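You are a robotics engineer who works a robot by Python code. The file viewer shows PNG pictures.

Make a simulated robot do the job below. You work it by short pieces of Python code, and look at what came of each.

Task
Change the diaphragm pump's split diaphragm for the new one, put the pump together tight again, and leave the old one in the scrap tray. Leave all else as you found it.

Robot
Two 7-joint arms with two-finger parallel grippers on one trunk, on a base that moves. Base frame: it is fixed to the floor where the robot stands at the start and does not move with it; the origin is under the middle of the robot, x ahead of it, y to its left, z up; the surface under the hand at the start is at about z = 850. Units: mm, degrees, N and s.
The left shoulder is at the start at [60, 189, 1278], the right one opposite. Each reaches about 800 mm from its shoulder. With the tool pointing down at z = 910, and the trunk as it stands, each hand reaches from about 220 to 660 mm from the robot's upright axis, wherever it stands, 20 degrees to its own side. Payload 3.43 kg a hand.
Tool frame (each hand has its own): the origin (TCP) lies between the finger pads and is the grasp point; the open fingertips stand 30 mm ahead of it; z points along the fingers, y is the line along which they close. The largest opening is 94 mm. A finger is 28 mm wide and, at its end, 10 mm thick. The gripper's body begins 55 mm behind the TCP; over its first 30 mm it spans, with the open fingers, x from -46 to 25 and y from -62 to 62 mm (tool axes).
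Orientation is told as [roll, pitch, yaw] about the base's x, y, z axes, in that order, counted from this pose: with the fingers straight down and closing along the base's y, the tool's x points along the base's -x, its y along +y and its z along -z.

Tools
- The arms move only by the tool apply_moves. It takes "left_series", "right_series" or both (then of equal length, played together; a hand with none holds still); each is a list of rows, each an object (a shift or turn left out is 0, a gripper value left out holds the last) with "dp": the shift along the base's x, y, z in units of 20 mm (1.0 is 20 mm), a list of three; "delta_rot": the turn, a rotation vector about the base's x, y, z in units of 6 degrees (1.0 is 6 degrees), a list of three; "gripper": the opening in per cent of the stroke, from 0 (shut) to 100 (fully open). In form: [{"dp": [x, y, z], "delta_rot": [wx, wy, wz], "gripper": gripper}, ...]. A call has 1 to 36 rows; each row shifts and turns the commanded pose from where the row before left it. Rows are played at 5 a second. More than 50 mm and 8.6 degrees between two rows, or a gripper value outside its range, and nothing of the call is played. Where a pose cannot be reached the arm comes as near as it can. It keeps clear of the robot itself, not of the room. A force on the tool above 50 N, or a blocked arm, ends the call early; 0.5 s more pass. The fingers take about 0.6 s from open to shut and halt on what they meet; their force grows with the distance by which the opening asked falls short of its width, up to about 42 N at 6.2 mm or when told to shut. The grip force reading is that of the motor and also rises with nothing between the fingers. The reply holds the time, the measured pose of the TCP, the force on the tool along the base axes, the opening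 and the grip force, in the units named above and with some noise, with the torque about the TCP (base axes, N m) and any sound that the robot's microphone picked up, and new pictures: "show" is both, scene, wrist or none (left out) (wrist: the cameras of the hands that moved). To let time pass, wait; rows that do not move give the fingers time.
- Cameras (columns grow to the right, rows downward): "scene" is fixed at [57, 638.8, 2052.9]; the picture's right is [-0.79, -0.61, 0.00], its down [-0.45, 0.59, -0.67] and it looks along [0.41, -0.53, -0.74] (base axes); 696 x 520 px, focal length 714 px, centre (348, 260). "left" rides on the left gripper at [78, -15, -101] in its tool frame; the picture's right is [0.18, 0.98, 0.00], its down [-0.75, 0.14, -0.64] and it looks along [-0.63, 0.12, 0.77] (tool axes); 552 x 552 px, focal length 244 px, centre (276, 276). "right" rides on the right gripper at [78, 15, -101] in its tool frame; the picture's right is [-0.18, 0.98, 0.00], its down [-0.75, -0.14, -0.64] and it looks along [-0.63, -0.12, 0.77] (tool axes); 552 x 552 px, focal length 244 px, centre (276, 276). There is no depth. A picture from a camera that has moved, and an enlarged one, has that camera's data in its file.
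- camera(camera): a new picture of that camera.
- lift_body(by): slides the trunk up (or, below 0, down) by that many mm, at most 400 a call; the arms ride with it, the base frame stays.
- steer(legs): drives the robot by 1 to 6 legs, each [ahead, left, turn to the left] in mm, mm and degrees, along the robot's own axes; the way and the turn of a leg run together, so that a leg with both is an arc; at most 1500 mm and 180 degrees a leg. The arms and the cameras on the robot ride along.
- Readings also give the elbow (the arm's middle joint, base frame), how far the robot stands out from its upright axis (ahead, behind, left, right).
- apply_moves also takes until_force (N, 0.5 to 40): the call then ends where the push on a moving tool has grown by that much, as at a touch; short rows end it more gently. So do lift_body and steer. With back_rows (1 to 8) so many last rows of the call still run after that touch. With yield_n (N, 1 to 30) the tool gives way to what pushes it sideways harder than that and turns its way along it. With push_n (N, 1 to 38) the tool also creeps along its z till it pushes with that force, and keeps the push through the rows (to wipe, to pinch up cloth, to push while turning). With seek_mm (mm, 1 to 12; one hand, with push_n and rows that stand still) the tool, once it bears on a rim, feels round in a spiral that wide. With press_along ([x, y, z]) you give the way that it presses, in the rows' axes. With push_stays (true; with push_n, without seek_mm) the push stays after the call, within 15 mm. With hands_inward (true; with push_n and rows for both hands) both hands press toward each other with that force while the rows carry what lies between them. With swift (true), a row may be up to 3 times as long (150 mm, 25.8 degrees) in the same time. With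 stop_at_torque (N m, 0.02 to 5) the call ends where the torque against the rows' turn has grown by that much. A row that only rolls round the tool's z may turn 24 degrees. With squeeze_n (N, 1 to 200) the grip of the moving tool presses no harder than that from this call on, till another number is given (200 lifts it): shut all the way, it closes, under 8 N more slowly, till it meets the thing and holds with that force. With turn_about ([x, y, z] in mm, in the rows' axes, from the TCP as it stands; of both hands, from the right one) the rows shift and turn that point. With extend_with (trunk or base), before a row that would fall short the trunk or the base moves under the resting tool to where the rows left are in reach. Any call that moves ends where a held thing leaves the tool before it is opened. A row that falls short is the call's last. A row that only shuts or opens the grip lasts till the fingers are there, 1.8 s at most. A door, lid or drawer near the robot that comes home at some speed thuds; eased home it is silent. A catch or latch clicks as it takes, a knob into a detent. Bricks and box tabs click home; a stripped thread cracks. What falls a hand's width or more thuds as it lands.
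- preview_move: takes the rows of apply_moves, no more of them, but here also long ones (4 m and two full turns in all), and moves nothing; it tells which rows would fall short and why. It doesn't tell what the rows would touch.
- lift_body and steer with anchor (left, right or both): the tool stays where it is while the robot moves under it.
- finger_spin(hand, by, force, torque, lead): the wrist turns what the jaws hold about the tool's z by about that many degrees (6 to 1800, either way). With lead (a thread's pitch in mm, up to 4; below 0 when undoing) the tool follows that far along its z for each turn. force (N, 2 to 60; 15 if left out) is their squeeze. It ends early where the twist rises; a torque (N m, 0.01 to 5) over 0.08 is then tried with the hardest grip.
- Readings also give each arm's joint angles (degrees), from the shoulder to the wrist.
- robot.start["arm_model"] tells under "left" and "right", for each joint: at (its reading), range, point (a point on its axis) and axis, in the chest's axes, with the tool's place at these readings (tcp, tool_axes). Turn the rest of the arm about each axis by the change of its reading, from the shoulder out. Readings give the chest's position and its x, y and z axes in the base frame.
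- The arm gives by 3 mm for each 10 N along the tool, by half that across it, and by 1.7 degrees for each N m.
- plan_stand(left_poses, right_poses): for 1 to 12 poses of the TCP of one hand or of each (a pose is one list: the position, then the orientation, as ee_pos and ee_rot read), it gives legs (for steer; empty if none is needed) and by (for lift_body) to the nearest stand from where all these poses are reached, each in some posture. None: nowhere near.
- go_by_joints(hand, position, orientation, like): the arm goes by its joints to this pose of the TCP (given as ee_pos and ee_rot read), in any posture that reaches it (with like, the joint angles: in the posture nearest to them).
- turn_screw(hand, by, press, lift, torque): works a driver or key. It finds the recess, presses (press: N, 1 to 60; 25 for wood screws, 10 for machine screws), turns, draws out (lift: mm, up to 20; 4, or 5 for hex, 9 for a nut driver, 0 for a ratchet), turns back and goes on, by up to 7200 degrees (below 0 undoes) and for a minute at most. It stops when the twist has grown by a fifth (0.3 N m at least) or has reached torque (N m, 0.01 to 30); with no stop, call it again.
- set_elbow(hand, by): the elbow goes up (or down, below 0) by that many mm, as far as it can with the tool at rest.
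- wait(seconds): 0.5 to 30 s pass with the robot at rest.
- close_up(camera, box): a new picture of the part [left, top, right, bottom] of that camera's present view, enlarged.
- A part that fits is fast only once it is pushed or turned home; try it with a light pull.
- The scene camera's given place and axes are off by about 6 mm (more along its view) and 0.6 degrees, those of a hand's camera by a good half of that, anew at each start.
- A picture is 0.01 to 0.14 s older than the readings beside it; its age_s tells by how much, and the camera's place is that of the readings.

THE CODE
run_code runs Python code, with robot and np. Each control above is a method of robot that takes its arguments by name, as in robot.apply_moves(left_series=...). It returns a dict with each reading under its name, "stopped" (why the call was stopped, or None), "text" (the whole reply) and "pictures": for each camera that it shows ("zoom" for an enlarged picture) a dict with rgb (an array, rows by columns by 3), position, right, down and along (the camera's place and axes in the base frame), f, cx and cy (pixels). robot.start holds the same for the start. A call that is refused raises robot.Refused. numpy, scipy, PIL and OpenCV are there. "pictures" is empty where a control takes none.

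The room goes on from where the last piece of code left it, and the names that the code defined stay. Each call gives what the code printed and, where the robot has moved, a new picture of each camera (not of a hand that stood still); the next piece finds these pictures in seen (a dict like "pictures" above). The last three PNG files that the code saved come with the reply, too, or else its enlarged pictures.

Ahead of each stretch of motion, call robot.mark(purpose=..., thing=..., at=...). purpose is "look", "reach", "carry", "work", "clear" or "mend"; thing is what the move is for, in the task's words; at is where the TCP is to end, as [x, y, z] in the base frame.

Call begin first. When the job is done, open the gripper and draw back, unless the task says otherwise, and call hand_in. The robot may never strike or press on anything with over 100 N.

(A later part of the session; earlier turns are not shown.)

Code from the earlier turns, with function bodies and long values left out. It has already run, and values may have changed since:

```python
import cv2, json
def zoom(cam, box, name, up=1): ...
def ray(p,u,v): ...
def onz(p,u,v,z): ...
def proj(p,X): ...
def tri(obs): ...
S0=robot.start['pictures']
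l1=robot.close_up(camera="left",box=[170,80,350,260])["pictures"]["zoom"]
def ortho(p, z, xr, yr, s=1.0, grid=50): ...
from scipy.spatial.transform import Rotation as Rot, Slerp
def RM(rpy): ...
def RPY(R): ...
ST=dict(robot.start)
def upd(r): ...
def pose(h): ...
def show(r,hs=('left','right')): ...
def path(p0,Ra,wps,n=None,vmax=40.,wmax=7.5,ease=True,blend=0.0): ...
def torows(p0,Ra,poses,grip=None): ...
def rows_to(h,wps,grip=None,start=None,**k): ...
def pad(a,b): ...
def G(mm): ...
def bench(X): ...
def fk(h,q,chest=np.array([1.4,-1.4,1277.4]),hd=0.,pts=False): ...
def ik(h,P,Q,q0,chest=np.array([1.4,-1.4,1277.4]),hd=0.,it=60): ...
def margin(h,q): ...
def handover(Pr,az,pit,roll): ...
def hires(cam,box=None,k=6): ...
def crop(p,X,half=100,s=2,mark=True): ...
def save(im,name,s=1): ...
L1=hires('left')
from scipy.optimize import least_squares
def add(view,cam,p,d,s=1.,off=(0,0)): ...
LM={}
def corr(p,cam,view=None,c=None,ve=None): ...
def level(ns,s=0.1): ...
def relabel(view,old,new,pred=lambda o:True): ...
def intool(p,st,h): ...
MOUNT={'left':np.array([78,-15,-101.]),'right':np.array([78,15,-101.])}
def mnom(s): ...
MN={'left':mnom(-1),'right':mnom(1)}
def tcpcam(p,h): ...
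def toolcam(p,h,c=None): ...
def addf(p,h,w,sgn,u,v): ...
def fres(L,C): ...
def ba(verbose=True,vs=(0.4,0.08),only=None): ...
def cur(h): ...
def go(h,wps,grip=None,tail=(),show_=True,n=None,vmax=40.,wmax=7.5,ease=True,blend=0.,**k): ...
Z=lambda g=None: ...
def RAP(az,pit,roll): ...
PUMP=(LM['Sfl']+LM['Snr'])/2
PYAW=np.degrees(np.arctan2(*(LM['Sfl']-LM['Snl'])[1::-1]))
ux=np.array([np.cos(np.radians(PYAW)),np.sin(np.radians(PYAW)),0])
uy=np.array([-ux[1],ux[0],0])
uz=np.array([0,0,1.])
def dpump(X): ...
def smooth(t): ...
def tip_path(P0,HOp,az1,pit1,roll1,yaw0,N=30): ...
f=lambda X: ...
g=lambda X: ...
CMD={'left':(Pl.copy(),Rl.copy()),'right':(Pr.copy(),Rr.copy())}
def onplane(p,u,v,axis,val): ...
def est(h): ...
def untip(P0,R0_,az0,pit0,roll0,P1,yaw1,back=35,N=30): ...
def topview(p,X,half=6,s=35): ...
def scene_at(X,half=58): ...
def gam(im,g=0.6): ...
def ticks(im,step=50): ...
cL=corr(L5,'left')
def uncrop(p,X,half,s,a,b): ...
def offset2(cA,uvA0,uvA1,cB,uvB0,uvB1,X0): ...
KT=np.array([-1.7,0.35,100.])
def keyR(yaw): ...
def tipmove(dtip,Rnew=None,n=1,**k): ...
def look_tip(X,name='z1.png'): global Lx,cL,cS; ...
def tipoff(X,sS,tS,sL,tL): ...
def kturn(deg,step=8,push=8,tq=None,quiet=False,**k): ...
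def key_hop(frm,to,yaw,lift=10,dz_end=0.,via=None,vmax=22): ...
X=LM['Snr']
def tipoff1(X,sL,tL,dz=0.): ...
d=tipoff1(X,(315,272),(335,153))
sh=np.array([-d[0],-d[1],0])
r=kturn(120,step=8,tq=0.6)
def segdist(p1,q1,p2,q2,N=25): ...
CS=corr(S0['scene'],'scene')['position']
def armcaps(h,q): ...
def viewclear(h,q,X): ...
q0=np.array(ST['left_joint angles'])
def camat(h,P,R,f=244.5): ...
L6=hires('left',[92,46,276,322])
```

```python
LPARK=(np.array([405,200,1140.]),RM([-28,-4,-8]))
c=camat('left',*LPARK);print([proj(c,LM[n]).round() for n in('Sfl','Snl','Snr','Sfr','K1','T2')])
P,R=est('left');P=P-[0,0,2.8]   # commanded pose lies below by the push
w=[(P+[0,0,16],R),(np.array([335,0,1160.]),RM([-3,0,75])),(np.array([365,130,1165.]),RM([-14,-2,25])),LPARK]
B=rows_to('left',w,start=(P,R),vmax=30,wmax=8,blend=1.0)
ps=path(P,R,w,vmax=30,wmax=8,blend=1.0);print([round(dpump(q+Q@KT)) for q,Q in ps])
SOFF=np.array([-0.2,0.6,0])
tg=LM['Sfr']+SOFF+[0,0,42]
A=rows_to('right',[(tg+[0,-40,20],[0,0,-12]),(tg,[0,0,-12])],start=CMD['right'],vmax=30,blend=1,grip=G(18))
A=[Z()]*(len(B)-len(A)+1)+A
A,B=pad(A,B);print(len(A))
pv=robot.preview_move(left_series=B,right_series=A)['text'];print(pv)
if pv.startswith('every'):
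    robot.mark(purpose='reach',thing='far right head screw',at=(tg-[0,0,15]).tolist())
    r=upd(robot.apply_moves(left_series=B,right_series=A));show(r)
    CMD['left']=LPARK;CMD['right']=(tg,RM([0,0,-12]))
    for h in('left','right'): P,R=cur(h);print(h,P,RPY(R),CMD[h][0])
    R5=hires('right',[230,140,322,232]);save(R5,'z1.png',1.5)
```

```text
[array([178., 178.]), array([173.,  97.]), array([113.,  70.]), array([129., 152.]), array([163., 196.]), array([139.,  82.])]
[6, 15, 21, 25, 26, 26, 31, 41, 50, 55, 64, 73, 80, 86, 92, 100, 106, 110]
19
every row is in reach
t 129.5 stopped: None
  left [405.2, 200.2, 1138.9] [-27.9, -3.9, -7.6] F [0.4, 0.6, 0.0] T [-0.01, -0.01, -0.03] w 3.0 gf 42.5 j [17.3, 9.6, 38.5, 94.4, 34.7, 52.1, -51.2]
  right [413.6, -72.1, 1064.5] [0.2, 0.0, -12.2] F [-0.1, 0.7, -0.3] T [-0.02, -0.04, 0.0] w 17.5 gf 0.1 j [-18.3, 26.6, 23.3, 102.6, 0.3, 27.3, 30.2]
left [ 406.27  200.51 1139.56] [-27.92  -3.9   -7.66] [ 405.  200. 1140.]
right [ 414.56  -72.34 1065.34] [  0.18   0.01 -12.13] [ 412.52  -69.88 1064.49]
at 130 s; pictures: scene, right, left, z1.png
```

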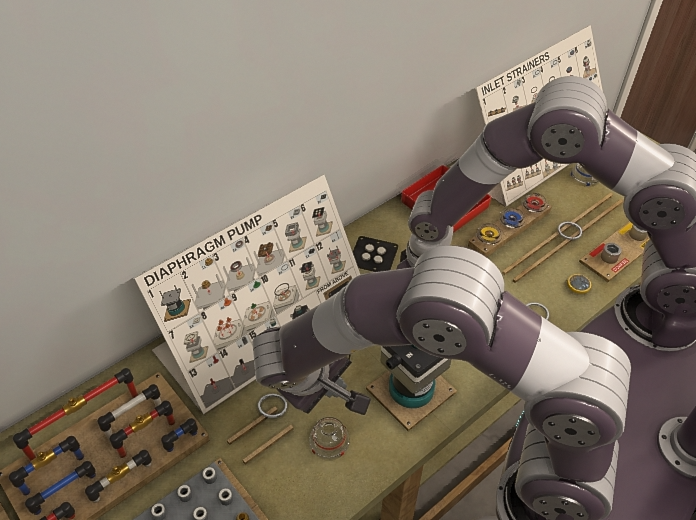

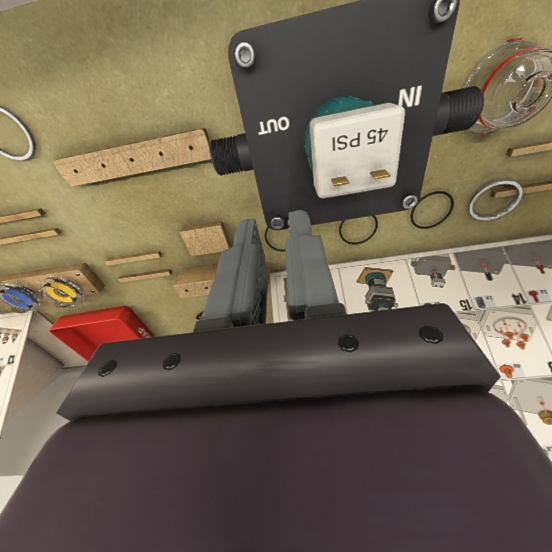

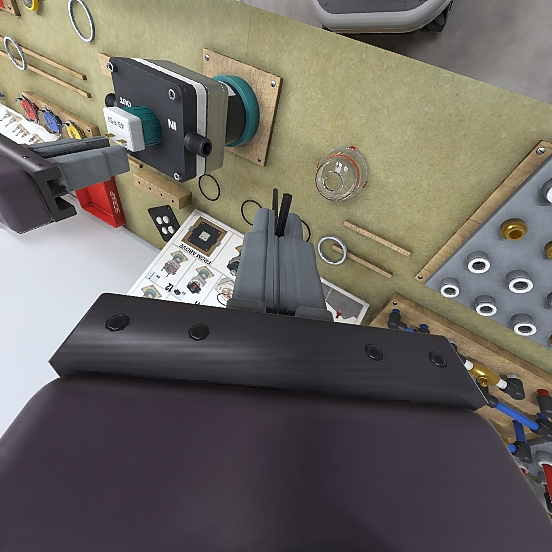

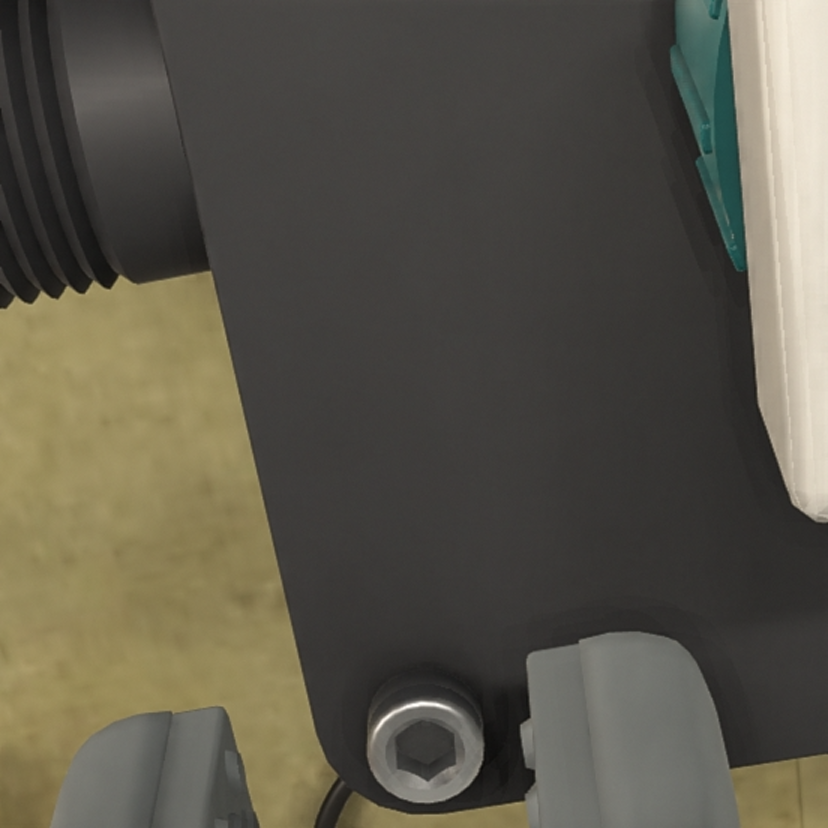

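```python
def patch(cam,X,view=None):
    p0=robot.camera(camera=cam)['pictures'][cam];u,v=proj(corr(p0,cam),X)
    x0=int(np.clip(round(u-46),0,460));y0=int(np.clip(round(v-46),0,460))
    p=robot.close_up(camera=cam,box=[x0,y0,x0+92,y0+92])['pictures']['zoom'];p['cam']=cam
    return p
def find_ring(c,X,rin,rout,search=3.5,s=20,dark=False):
    half=rout+search+1.5
    im=ortho(c,X[2],(X[0]-half,X[0]+half),(X[1]-half,X[1]+half),s,0)
    g=np.sqrt(im.astype(np.float32).mean(2))
    n=int((rout+0.8)*s);yy,xx=np.mgrid[-n:n+1,-n:n+1]/s;rr=np.hypot(xx,yy)
    def edge(r0,w=0.18): return (rr-r0)/w*np.exp(-((rr-r0)/w)**2/2)
    if dark: T=edge(rout)
    else: T=edge(rin)-0.6*edge(rout)
    T=(T-T.mean()*(np.abs(T)>1e-3)/(np.abs(T)>1e-3).mean()).astype(np.float32)
    M=cv2.matchTemplate(g,T,cv2.TM_CCORR);_,sc,_,loc=cv2.minMaxLoc(M)
    cx,cy=loc[0]+n,loc[1]+n
    Y=np.array([X[0]+half-cy/s,X[1]+half-cx/s,X[2]])
    im=im.copy()
    for r0 in ([rout] if dark else [rin,rout]): cv2.circle(im,(cx,cy),int(r0*s),(255,0,0),1)
    return Y,cv2.resize(im,(260,260)),sc
def pnp(h,obs,p0,sp=1.2,sr=0.1):
    """obs: [(raw picture,X,u,v)] -> tool pose, view correction"""
    def f(x): return np.r_[np.concatenate([(proj(corr(p,h,ve=x),X)-(u,v))/(0.0007*p['f']) for p,X,u,v in obs]),x[:3]/sp,x[3:]/sr]
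    s=least_squares(f,np.zeros(6),loss='soft_l1',f_scale=2);ve=s.x
    c=corr(p0,h,ve=ve);tcn=toolcam(p0,h)
    R=np.c_[c['right'],c['down'],c['along']]@np.c_[tcn['right'],tcn['down'],tcn['along']].T
    u,_,vt=np.linalg.svd(R);R=u@vt
    return c['position']-R@tcn['position'],R,ve,s.fun[:-6]
SZ={'Sfr':0.38,'Sfl':0.25,'Snl':0.25,'Snr':0.25}
def locate(h,names,name='z1.png',view=None):
    obs=[];ims=[]
    for n in names:
        X=LM[n]+[0,0,SZ.get(n,0)];p=patch(h,X);c=corr(p,h)
        if n[0]=='S': Y,im,sc=find_ring(c,X,2.75,4.2)
        elif n[0]=='K': Y,im,sc=find_ring(c,X,0,2.75,dark=True)
        elif n[0]=='T': Y,im,sc=find_ring(c,X,0,2.1,dark=True)
        u,v=proj(c,Y);obs.append((p,X,u,v));ims.append(im)
    P,R,ve,res=pnp(h,obs,p)
    save(np.hstack(ims),name);print('located',P,RPY(R),'ve',ve,'res',res.round(1),'readings',est(h)[0])
    return P,R,ve,obs
P,R,ve,obs=locate('right',['Sfr','Sfl','Snl','Snr'])
print('screw in tool',R.T@(LM['Sfr']-P))
R5=hires('right',[184,0,460,276]);R5['ve']=ve;save(R5,'z2.png',0.6)
```

```text
located [ 414.45  -72.13 1065.06] [  0.17   0.   -12.04] ve [ 0.05 -0.35  0.1  -0.01  0.05 -0.08] res [ 0.4 -0.1  0.9 -0.5 -0.   0.6 -0.8 -0.2] readings [ 414.08  -72.22 1064.92]
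screw in tool [ 2.03  1.13 42.57]
at 130 s; pictures: z1.png, z2.png
```

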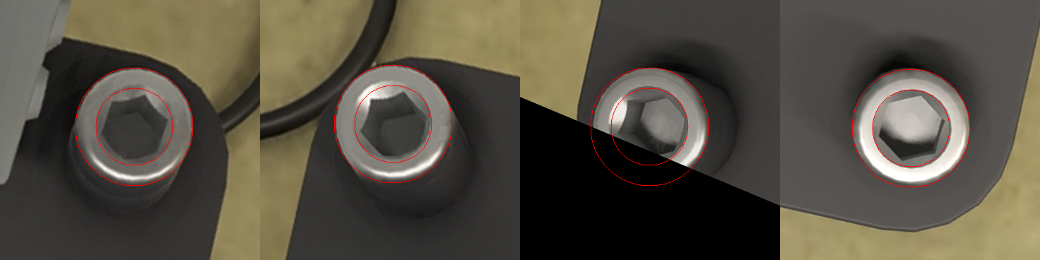

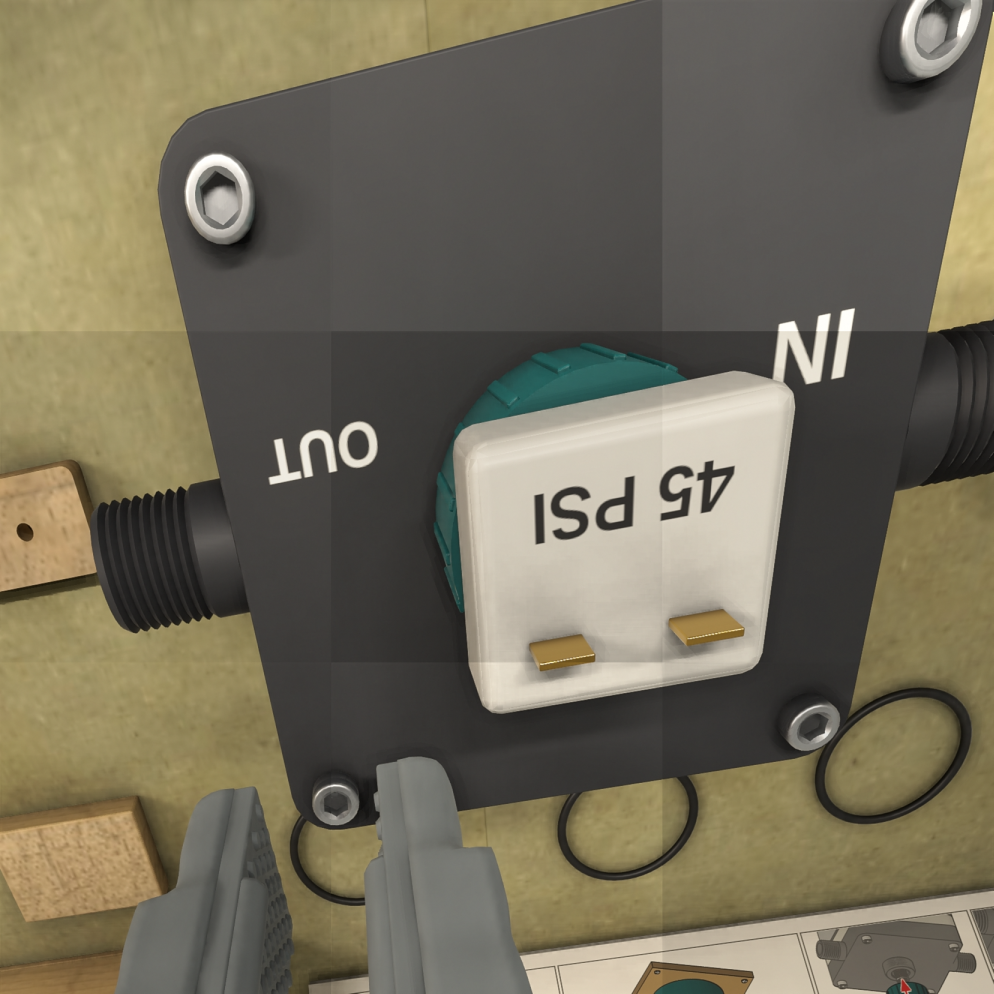

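```python
cR5=corr(R5,'right',ve=ve);cL1=corr(L1,'left','L1');cl1=corr(l1,'left','L0')
print('IN letter',tri([(cR5,842/.6,346/.6),(cL1,543/.8+900,480/.8+200),(cl1,400,366)]))
print('switch top',tri([(cR5,541/.6,519/.6),(cL1,346/.8+900,702/.8+200),(cl1,264,376)]))
print('terminal',tri([(cR5,567/.6,659/.6),(cl1,253,426)]))
def pumpframe(X): d=np.array(X)-PUMP;return np.array([d@ux,d@uy,d[2]])
def frompump(a): return PUMP+a[0]*ux+a[1]*uy+a[2]*uz
def ortho_p(c,z,half=60,s=8,ctr=None,yaw=None,grid=10):
    ctr=PUMP if ctr is None else ctr;yaw=PYAW if yaw is None else yaw
    Q=Rot.from_euler('z',-yaw,degrees=True).as_matrix();o=dict(c);cc=np.array([ctr[0],ctr[1],0])
    o['position']=Q@(c['position']-cc)
    for k in('right','down','along'): o[k]=Q@c[k]
    return ortho(o,z,(-half,half),(-half,half),s,grid)
save(ortho_p(cR5,1017.5,60,8),'z1.png')
```

```text
IN letter (array([ 378.65,   15.96, 1017.53]), [0.34, 0.36, 0.61])
switch top (array([ 373.55,  -30.52, 1056.33]), [0.22, 0.09, 0.27])
terminal (array([ 385.51,  -32.04, 1066.04]), [0.33, 0.33])
at 130 s; pictures: z1.png
```

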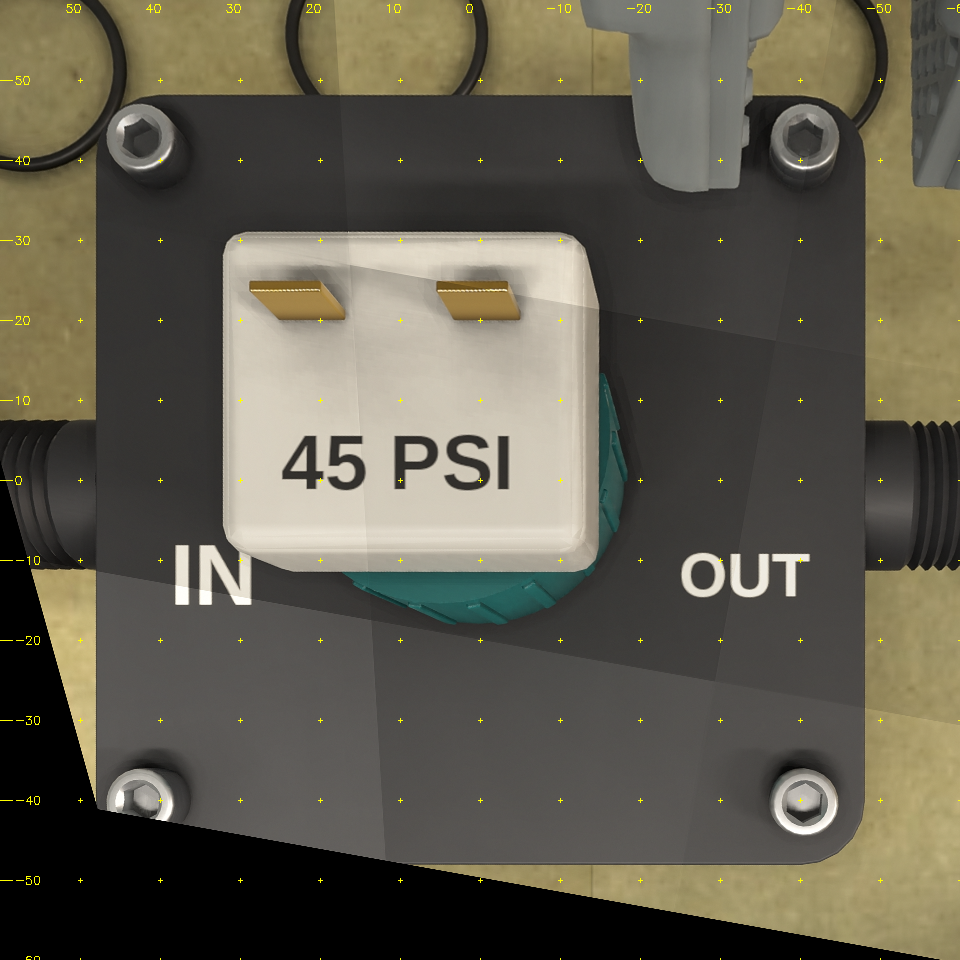

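```python
ACT={'right':(P.copy(),R.copy())}
def mv(h,wps,start=None,grip=None,tail=(),n=None,vmax=40.,wmax=7.8,ease=True,blend=0.,**k):
    st=start or ACT[h]
    rows=rows_to(h,wps,grip=grip,start=st,n=n,vmax=vmax,wmax=wmax,ease=ease,blend=blend)+list(tail)
    r=upd(robot.apply_moves(**{h+'_series':rows},**k));show(r,(h,))
    w=wps[-1];ACT[h]=(np.array(w[0],float),w[1] if np.shape(w[1])==(3,3) else RM(w[1]))
    return r
tg=LM['Sfr']*[1,1,0]+[0,0,1048.5]
r=mv('right',[(tg+[0,0,8],[0,0,-12]),(tg,[0,0,-12])],n=3,ease=False,tail=[Z()])
P,R,ve,obs=locate('right',['Sfr','Sfl','Snr']);print('screw in tool',R.T@(LM['Sfr']-P))
```

```text
t 130.5 stopped: None
  right [412.2, -67.8, 1047.8] [0.1, 0.0, -12.2] F [0.4, -0.8, 0.3] T [0.03, -0.05, 0.01] w 17.5 gf 0.0 j [-18.7, 28.6, 24.4, 101.9, 0.3, 25.0, 30.6]
located [ 412.75  -70.2  1048.75] [  0.26  -0.02 -12.05] ve [ 0.51  1.64  0.21  0.    0.24 -0.03] res [ 0.  -1.9  1.   0.6 -0.7  0.6] readings [ 411.64  -69.2  1047.83]
screw in tool [-0.02 -0.4  26.26]
at 130 s; pictures: scene, right, z1.png
```

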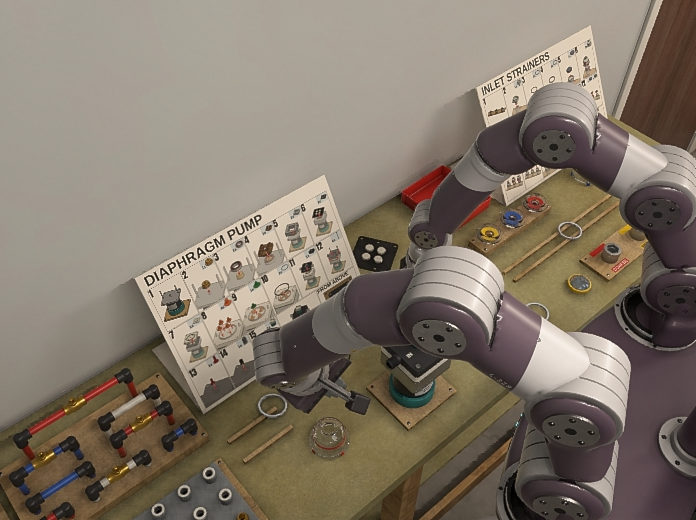

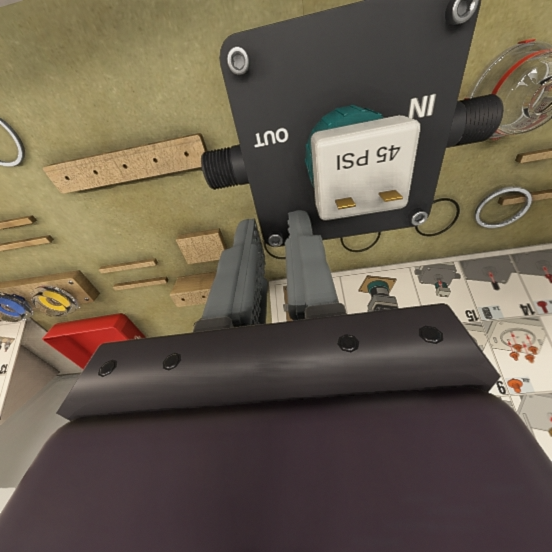

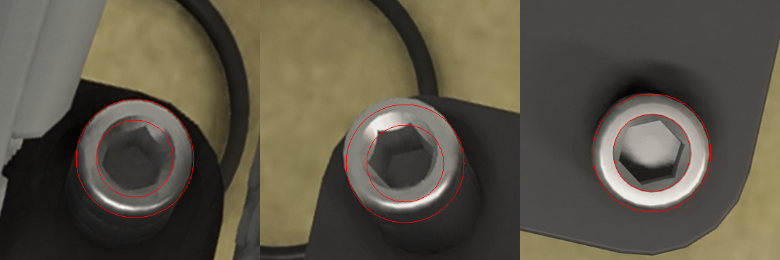

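```python
robot.mark(purpose='work',thing='far right head screw',at=(tg+[0,0,4]).tolist())
r=upd(robot.finger_spin(hand='right',by=-1800,force=15,lead=-0.8));print(r['text'])
p=patch('left',LM['Sfr']);save(p,'z1.png',1.3);p=patch('right',LM['Sfr']+[0,0,3]);save(p,'z2.png',1.3)
```

```text
t: 198.3
left_ee_pos: [405.2, 200.4, 1138.8]
left_ee_rot: [-27.9, -3.9, -7.6]
left_force: [-0.4, 0.1, 0.3]
left_mean force: [-0.02, 0.21, -0.32]
left_wrist_torque: [-0.02, -0.03, 0.04]
left_width: 3.0
left_finger_force: 42.0
left_joint angles: [17.3, 9.6, 38.5, 94.4, 34.7, 52.1, -51.2]
left_elbow: [220.3, 238.1, 1513.3]
right_ee_pos: [413.1, -69.1, 1052.4]
right_ee_rot: [0.2, -0.4, 169.2]
right_force: [0.7, 0.3, 0.0]
right_mean force: [-0.53, -0.01, -0.04]
right_wrist_torque: [0.0, -0.01, -0.01]
right_width: 13.9
right_finger_force: 0.1
right_joint angles: [-18.6, 24.3, 31.8, 96.4, 0.1, 27.9, -150.7]
right_elbow: [263.0, -119.6, 1481.4]
trunk travel left (down, up): [-850.0, 140.0]
robot x, y, heading: [1.9, -3.3, -0.2]
stands out: [514.0, 230.0, 358.0, 271.0]
chest position: [2.3, -0.4, 1278.7]
chest axes: [[1.0, 0.0, -0.0016], [0.0, 1.0, -0.0006], [0.0016, 0.0006, 1.0]]
fingers rolled: -1080.0
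strokes: 7
at 198 s; pictures: scene, right, z1.png, z2.png
```

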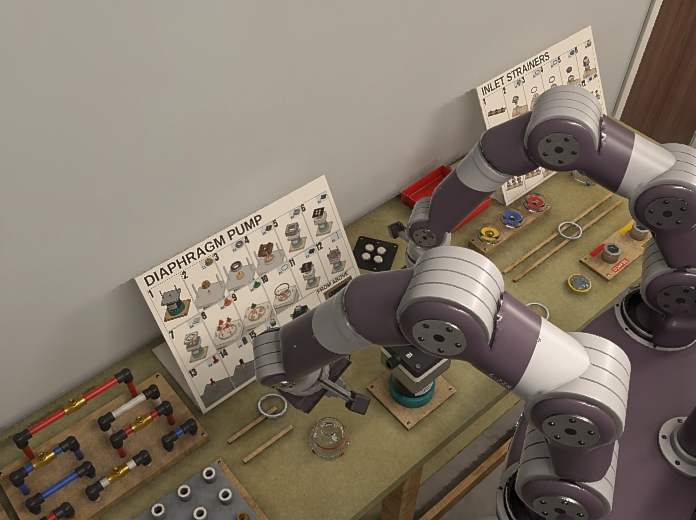

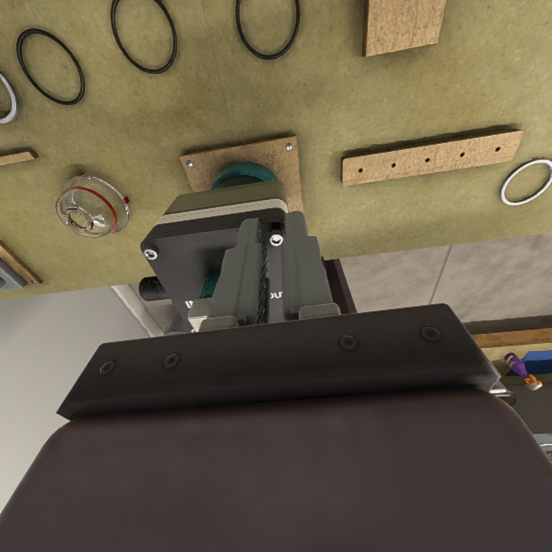

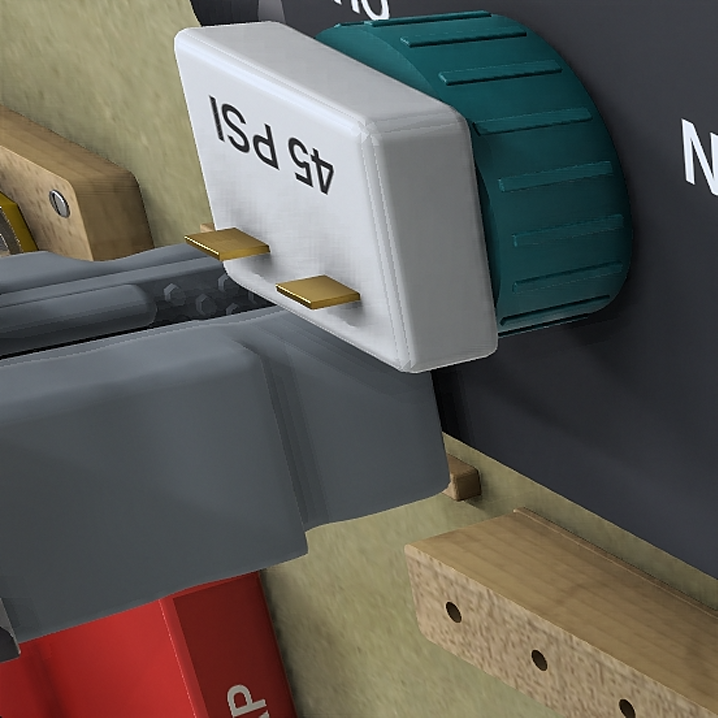

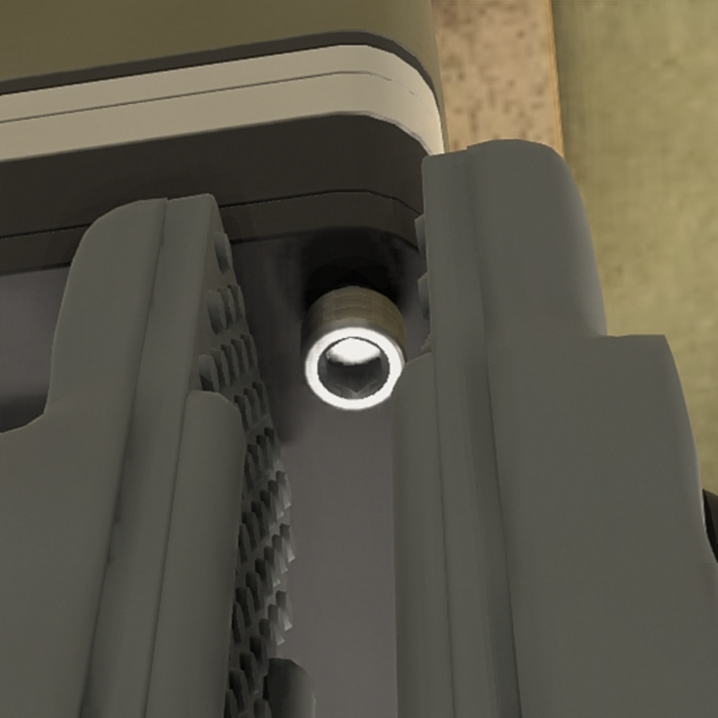

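```python
P,R,ve,obs=locate('right',['Sfl','T0','T1','T2','T4'])
c=corr(p,'right',ve=ve)
for z in(1023,1024,1025,1026): print(z,onz(c,355/1.3,368/1.3,z)-LM['Sfr'])
print(toolcam(p,'right')['position'],onplane(toolcam(p,'right'),355/1.3,368/1.3,0,0))
```

```text
located [ 413.18  -70.29 1052.03] [  0.28  -0.47 169.24] ve [ 0.23 -0.62 -0.74  0.01  0.13  0.08] res [ 0.3 -0.3 -2.2  0.2 -0.5  0.2  0.3 -0.1  1.3  0.1] readings [ 412.78  -69.28 1052.14]
1023 [-1.74  0.59  0.51]
1024 [-1.16  0.37  1.51]
1025 [-0.58  0.15  2.51]
1026 [ 0.01 -0.07  3.51]
[ 74.32  14.25 -97.4 ] [ 0.    0.25 25.74]
at 198 s; pictures: z1.png
```

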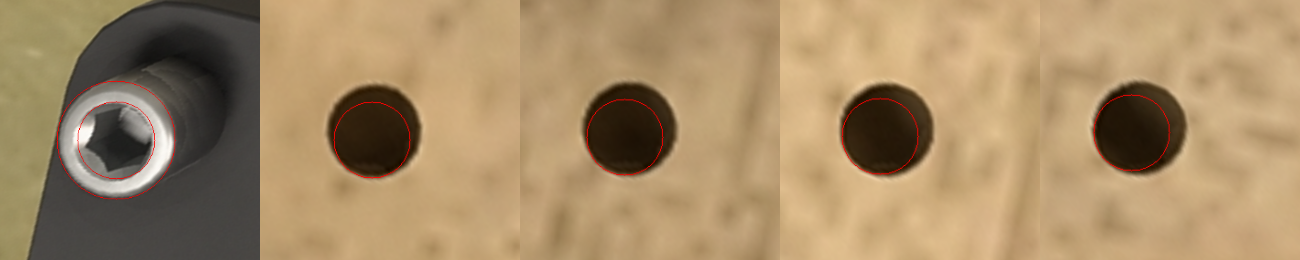

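```python
def rollrows(deg,step=24):
    n=int(np.ceil(abs(deg)/step-1e-9));return [{'dp':[0,0,0],'delta_rot':[0,0,deg/n/6]} for _ in range(n)]
def dz(v,g=None):
    d={'dp':[0,0,v/20]}
    if g is not None:d['gripper']=g
    return d
Rv=RM([0,0,169.2]);w=np.degrees(Rot.from_matrix(Rv@R.T).as_rotvec())*[1,1,0]
first=[{'dp':[-0.4/20,-0.2/20,-2/20],'delta_rot':(w*0.7/6).tolist(),'gripper':G(15)}]
rows=first+rollrows(-312)+[Z(0),dz(0.6)]+rollrows(312)+[dz(2),Z(),Z()]
r=upd(robot.apply_moves(right_series=rows));show(r,('right',));print(r.get('right_mean force'))
TURNS={'Sfr':180+1260+312}
p=patch('right',LM['Sfr']+[0,0,4]);save(p,'z2.png',1.0)
```

```text
t 205.4 stopped: None
  right [412.6, -70.0, 1052.5] [-0.4, 0.2, 169.3] F [1.8, 2.8, -2.2] T [0.04, -0.03, 0.01] w 6.7 gf 41.9 j [-18.5, 23.2, 33.2, 96.6, 0.6, 26.6, -151.3]
[1.71, 1.77, -3.06]
at 205 s; pictures: scene, right, z2.png
```

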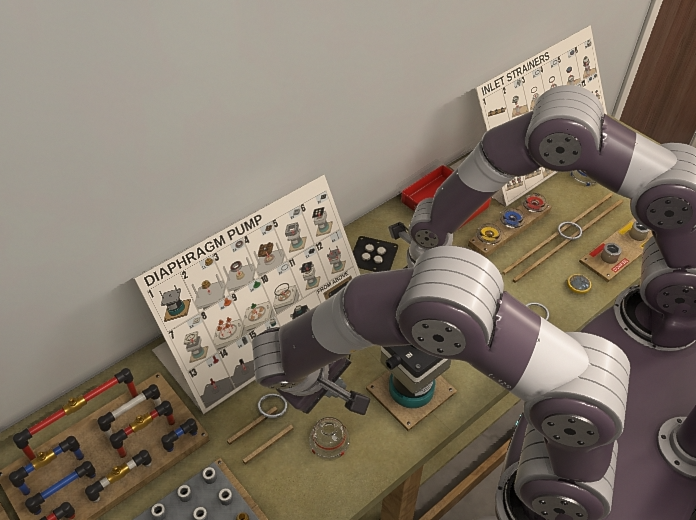

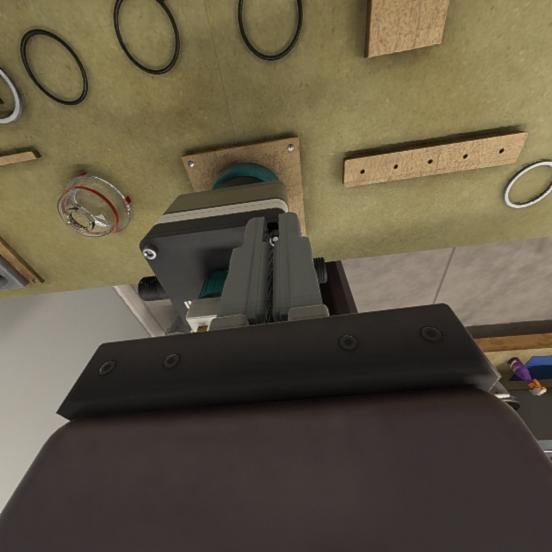

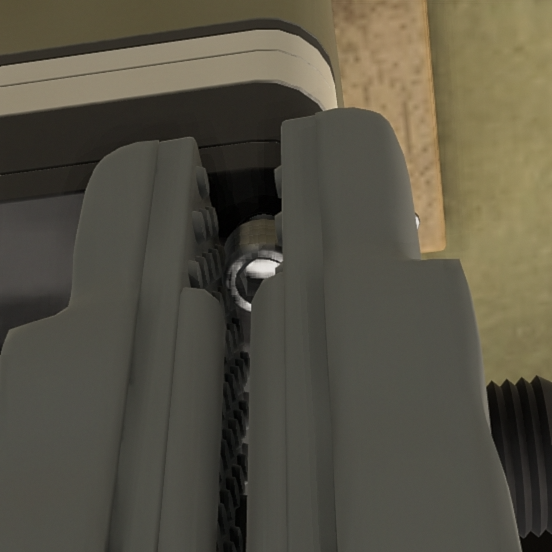

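```python
def unstroke(down,pull=2.5,deg=312,shift=(0,0)):
    rows=[{'dp':[shift[0]/20,shift[1]/20,-down/20],'gripper':G(15)}]+rollrows(-deg)+[Z(0),dz(0.7*deg/312)]+rollrows(deg)+([dz(pull),Z(),Z()] if pull else [])
    r=upd(robot.apply_moves(right_series=rows));show(r,('right',));print('   mean',r.get('right_mean force'));return r
down=2
for i in range(3):
    r=unstroke(down,shift=(0.2,0.2) if i==0 else (0,0));down=2.5;TURNS['Sfr']+=312
    if r['stopped'] or r['right_mean force'][2]>-2.5: break
print(TURNS)
p=patch('right',LM['Sfr']+[0,0,5]);save(p,'z2.png',1.0)
```

```text
t 212.5 stopped: None
  right [413.0, -70.0, 1053.4] [0.1, 0.1, 169.5] F [-0.7, -0.2, 0.4] T [0.02, 0.0, -0.02] w 7.0 gf 42.0 j [-18.8, 23.1, 33.2, 96.1, -0.2, 27.5, -150.5]
   mean [-0.13, -0.03, 0.35]
{'Sfr': 2064}
at 213 s; pictures: scene, z2.png
```

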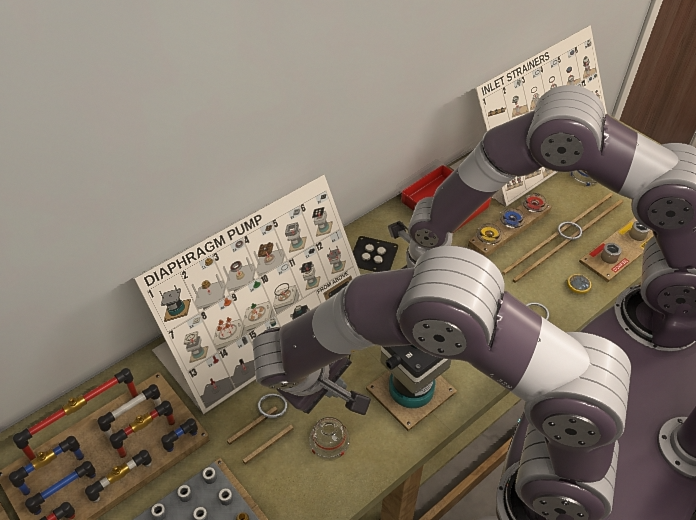

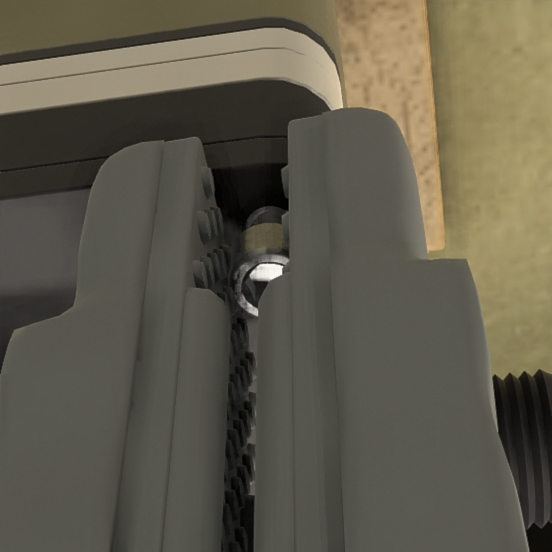

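```python
P,R=est('right');P=np.array([412.72,-70.4,1053.3]);R=RM([0,0,169.4]);ACT['right']=(P,R)
robot.mark(purpose='carry',thing='far right head screw to the rack',at=[549,-174,955])
r=mv('right',[(P+[0,0,86],[0,0,125])],vmax=18,wmax=8)
Lx=hires('left',[46,92,184,184]);save(Lx,'z1.png')
Rx=hires('right',[230,150,322,242]);save(Rx,'z2.png',1.3)
```

```text
t 214.5 stopped: None
  right [411.6, -68.7, 1139.1] [0.2, 0.3, 124.6] F [0.0, 0.3, 0.2] T [0.02, 0.04, 0.01] w 7.0 gf 42.4 j [-19.0, 13.9, 27.1, 98.5, -0.5, 40.6, -105.2]
at 214 s; pictures: scene, right, z1.png, z2.png
```

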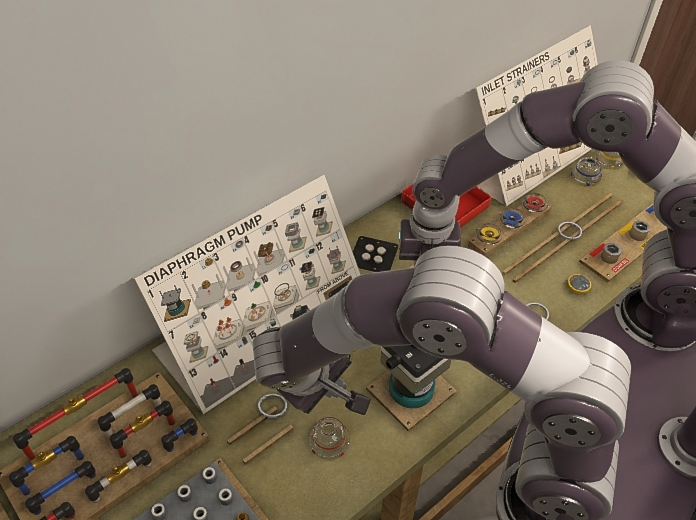

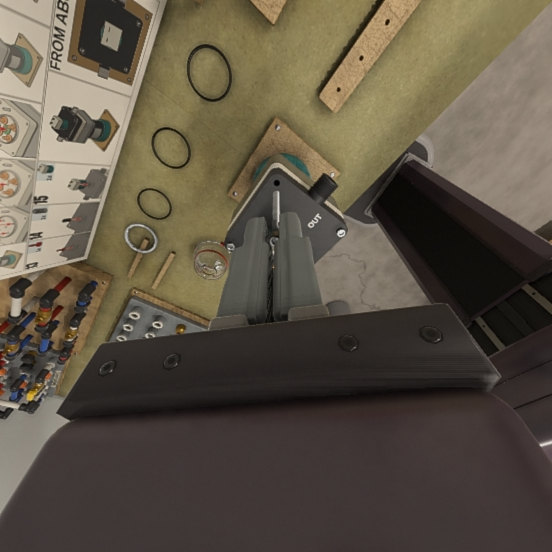

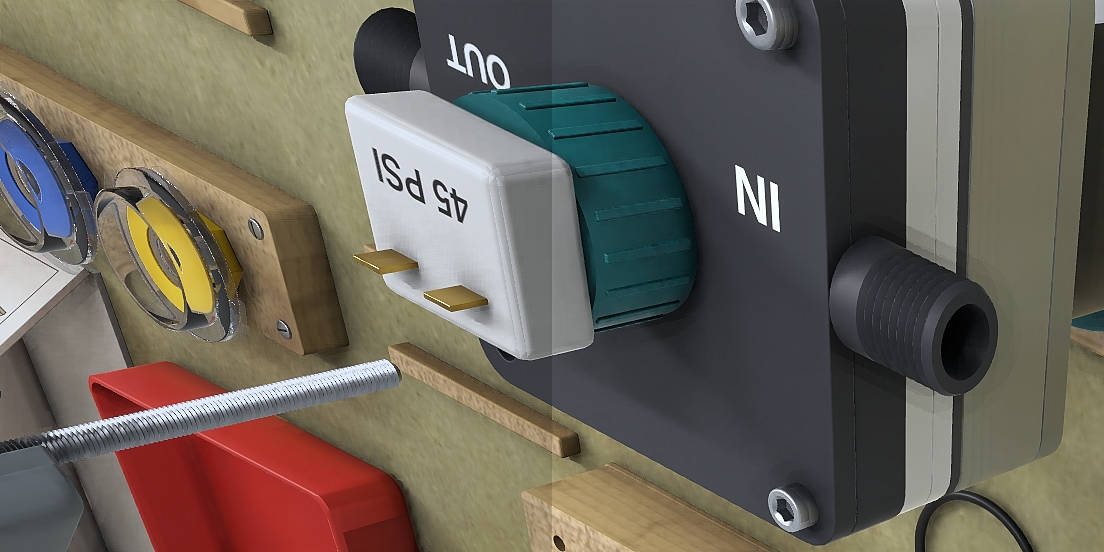

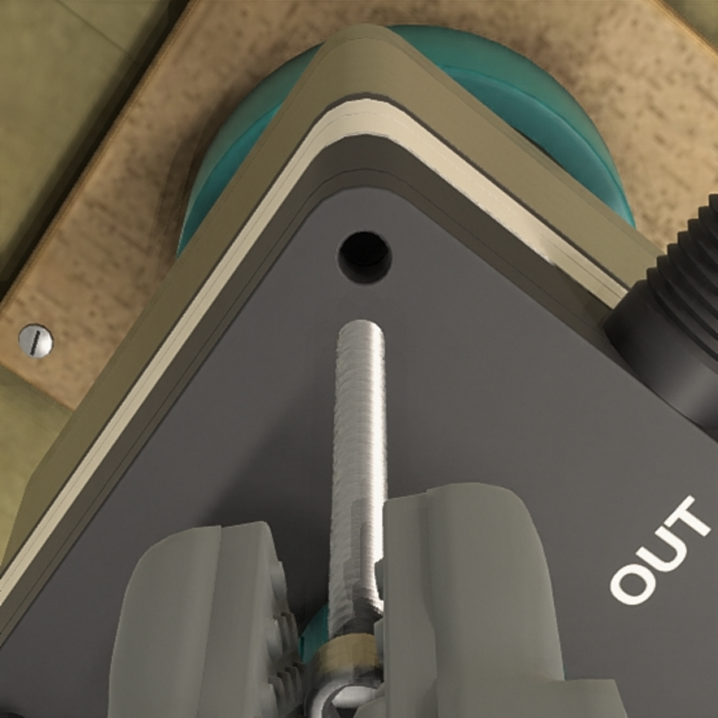

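```python
def locate(h,names,name='z1.png',quiet=False):
    obs=[];ims=[]
    for n in names:
        X=LM[n]+[0,0,SZ.get(n,0)];p=patch(h,X);c=corr(p,h)
        if n[0]=='S': Y,im,sc=find_ring(c,X,2.75,4.2)
        elif n[0]=='K': Y,im,sc=find_ring(c,X,0,RK,dark=True)
        elif n[0]=='T': Y,im,sc=find_ring(c,X,0,2.5,dark=True)
        elif n[0]=='H': Y,im,sc=find_ring(c,X,0,RH,dark=True)
        u,v=proj(c,Y);obs.append((p,X,u,v));ims.append(im)
    P,R,ve,res=pnp(h,obs,p)
    if name: save(np.hstack(ims),name)
    print('located',P,RPY(R),'ve',ve,'res',res.round(1),'readings',est(h)[0])
    return P,R,ve,obs
RK=2.9;RH=2.9
for n in('fr','fl','nl','nr'): LM['H'+n]=LM['S'+n]-[0,0,5]
Pl_,Rl_,veL,obs=locate('left',['Sfl','Snl','Snr','K0','K1','K2'],'z1.png')
LPOSE=(Pl_,Rl_)
P,R,ve,obs=locate('right',['Hfr','Snr','T0','T1'],'z2.png')
cl=corr(Lx,'left',ve=veL);cr=corr(Rx,'right',ve=ve)
for off in(0,):
    T,res=tri([(cl,392,375),(cr,361/1.3,343/1.3)]);print(T,res,'in tool',R.T@(T-P))
```

```text
located [ 405.52  199.5  1138.42] [-27.94  -3.96  -7.63] ve [-0.42 -1.41  0.8  -0.05 -0.02 -0.01] res [-0.1  0.7 -0.7 -2.3  1.3  1.1 -0.3 -0.  -0.3 -0.2 -0.2 -0. ] readings [ 405.49  200.46 1139.19]
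located [ 412.75  -69.79 1138.76] [  0.18   0.21 124.51] ve [-0.16 -1.93 -1.85 -0.09  0.04  0.11] res [-1.6 -0.8  1.1 -0.1 -0.3  1.5  0.9 -0.2] readings [ 411.63  -68.11 1138.77]
[ 413.03  -70.32 1043.01] [0.21, 0.21] in tool [ 0.25 -0.23 95.75]
at 214 s; pictures: z1.png, z2.png
```

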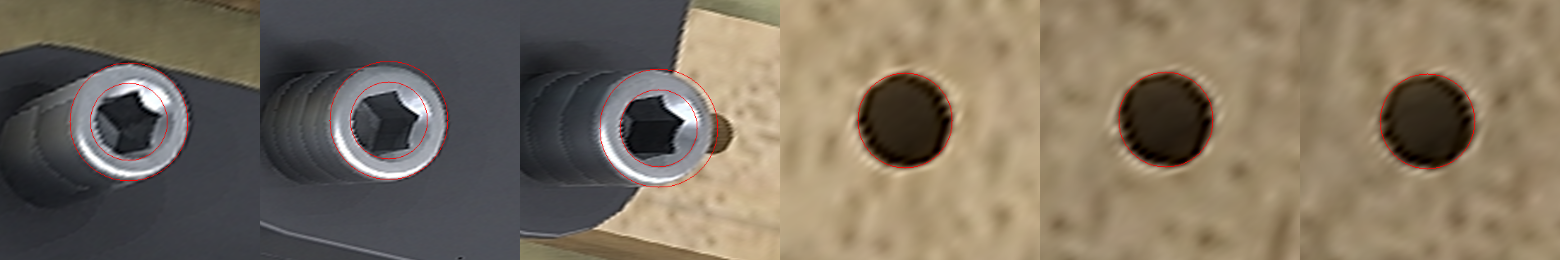

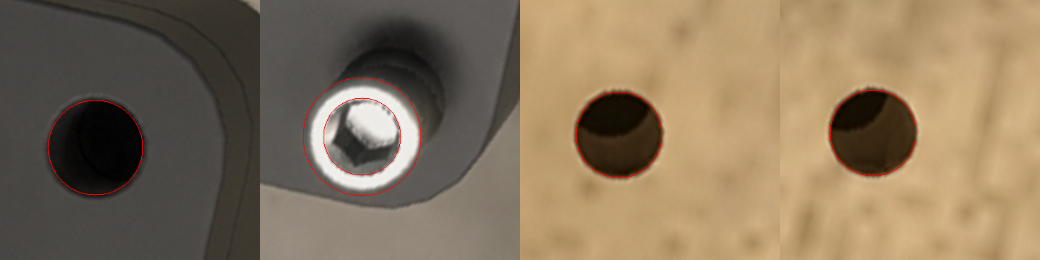

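```python
ACT['right']=(P,R);SCT=np.array([0.25,-0.23,95.75]);RK=RH=3.0
Rk=RM([0,0,-12]);tg=LM['K0']+[0,0,4]-Rk@SCT
w=[(P+[35,-30,-4],[0,0,90]),(tg+[-12,8,45],[0,0,5]),(tg+[0,0,14],Rk),(tg,Rk)]
r=mv('right',w,vmax=30,wmax=14,blend=0.8,swift=True,tail=[Z()])
def look_screw(hole,name='z2.png'):
    global cl,cr
    cl=corr(patch('left',hole),'left',ve=veL);cr=corr(patch('right',hole),'right',ve=ve)
    save(np.hstack([gam(crop(cl,hole,31.25,8),0.8),gam(crop(cr,hole,50,5),0.8)]),name)
P,R,ve,obs=locate('right',['K1','K2','K3','T0','T2'],'z1.png');print('tip off',P+R@SCT-LM['K0'])
look_screw(LM['K0'])
```

```text
t 217.5 stopped: None
  right [548.7, -175.2, 990.8] [-0.6, -0.1, -11.5] F [0.8, 0.3, -0.2] T [0.01, 0.01, 0.0] w 7.0 gf 42.4 j [-1.9, 51.9, 22.9, 65.7, -0.9, 39.4, 14.2]
located [ 547.78 -173.52  989.98] [ -1.45   0.47 -10.59] ve [ 1.43  0.51 -0.99  0.46 -0.11 -1.41] res [  1.4   4.7   1.6   0.4   1.1  -4.5  -8.9   2.7   0.2 -19.4] readings [ 548.51 -175.05  990.15]
tip off [-2.78 -1.49  4.51]
at 217 s; pictures: scene, right, z1.png, z2.png
```

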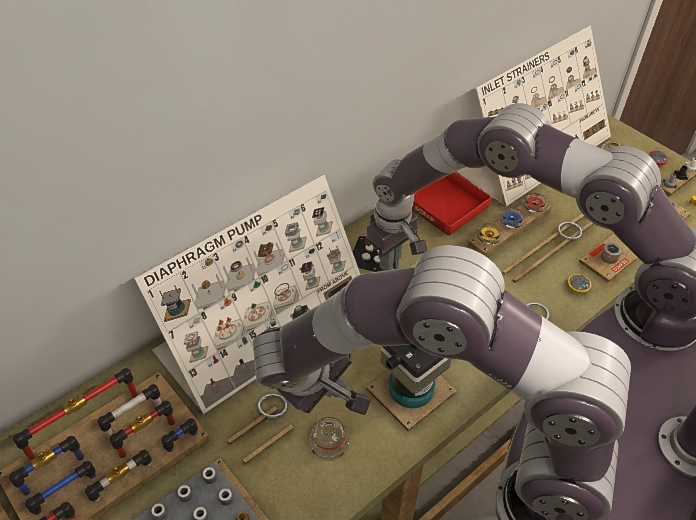

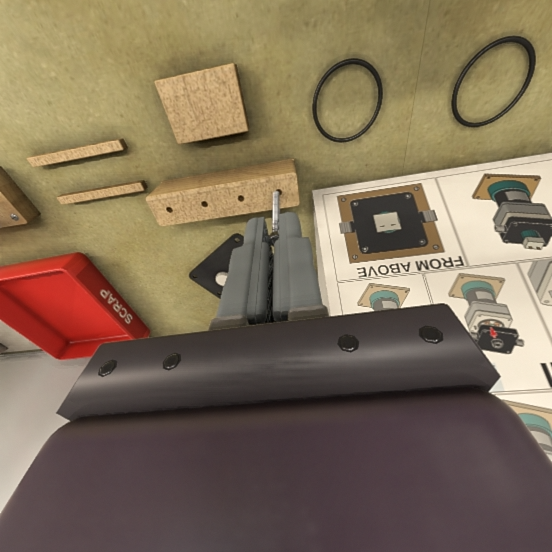

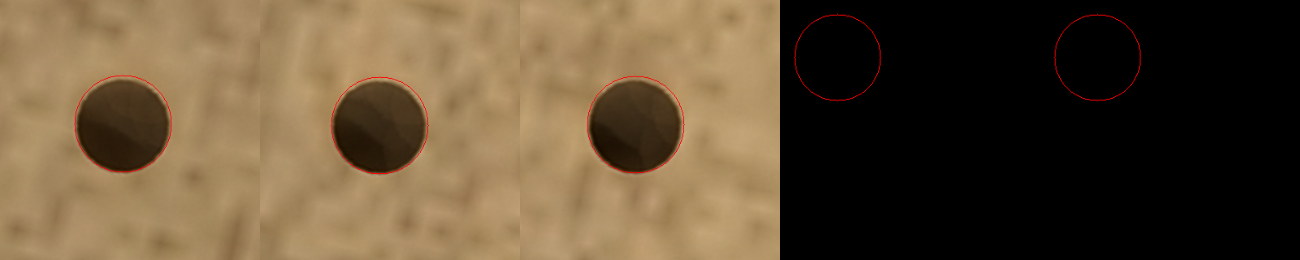

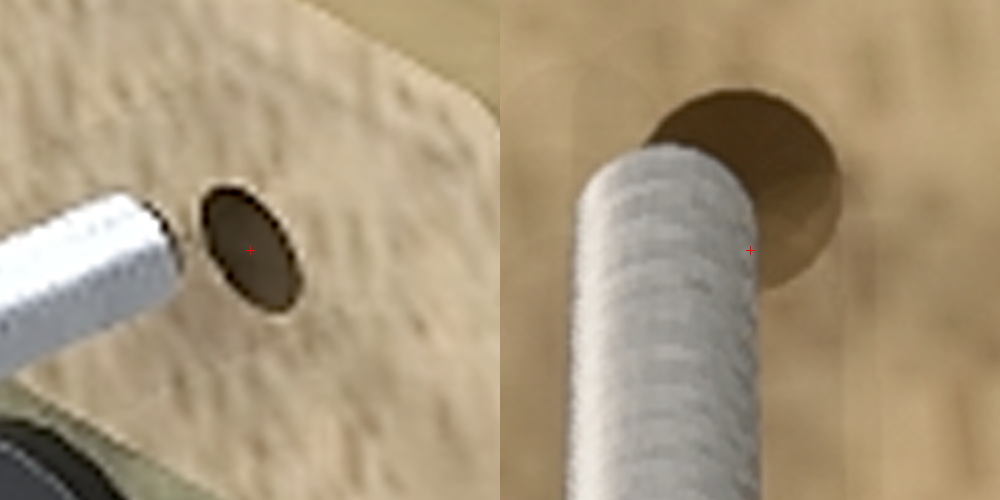

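```python
def visible(h,X):
    p0=robot.camera(camera=h)['pictures'][h];u,v=proj(corr(p0,h),X);return 12<u<540 and 12<v<330
_locate=locate
def locate(h,names,name='z1.png'): return _locate(h,[n for n in names if visible(h,LM[n])],name)
RK=2.85
def screwoff(hole,hl,tl,hr,tr):
    d,res=offset2(cl,uncrop(cl,hole,31.25,8,*hl),uncrop(cl,hole,31.25,8,*tl),cr,uncrop(cr,hole,50,5,*hr),uncrop(cr,hole,50,5,*tr),hole)
    print('tip offset',d,'res',res);return d
d=screwoff(LM['K0'],(251,249),(152,244),(243,188),(167,221))
P,R,ve,obs=locate('right',['K1','K2','K3'],'z1.png');print('tip off',P+R@SCT-LM['K0'])
```

```text
tip offset [-1.18 -1.7   3.69] res [-0.01 -0.11  0.03  0.04]
located [ 547.75 -175.03  990.51] [ -0.6   -0.18 -11.57] ve [-0.32  0.29 -1.07 -0.   -0.01 -0.04] res [ 0.2 -0.6  0.1  0.3 -0.4  0.3] readings [ 548.51 -175.05  990.15]
tip off [-1.49 -1.8   5.01]
at 217 s; pictures: z1.png
```

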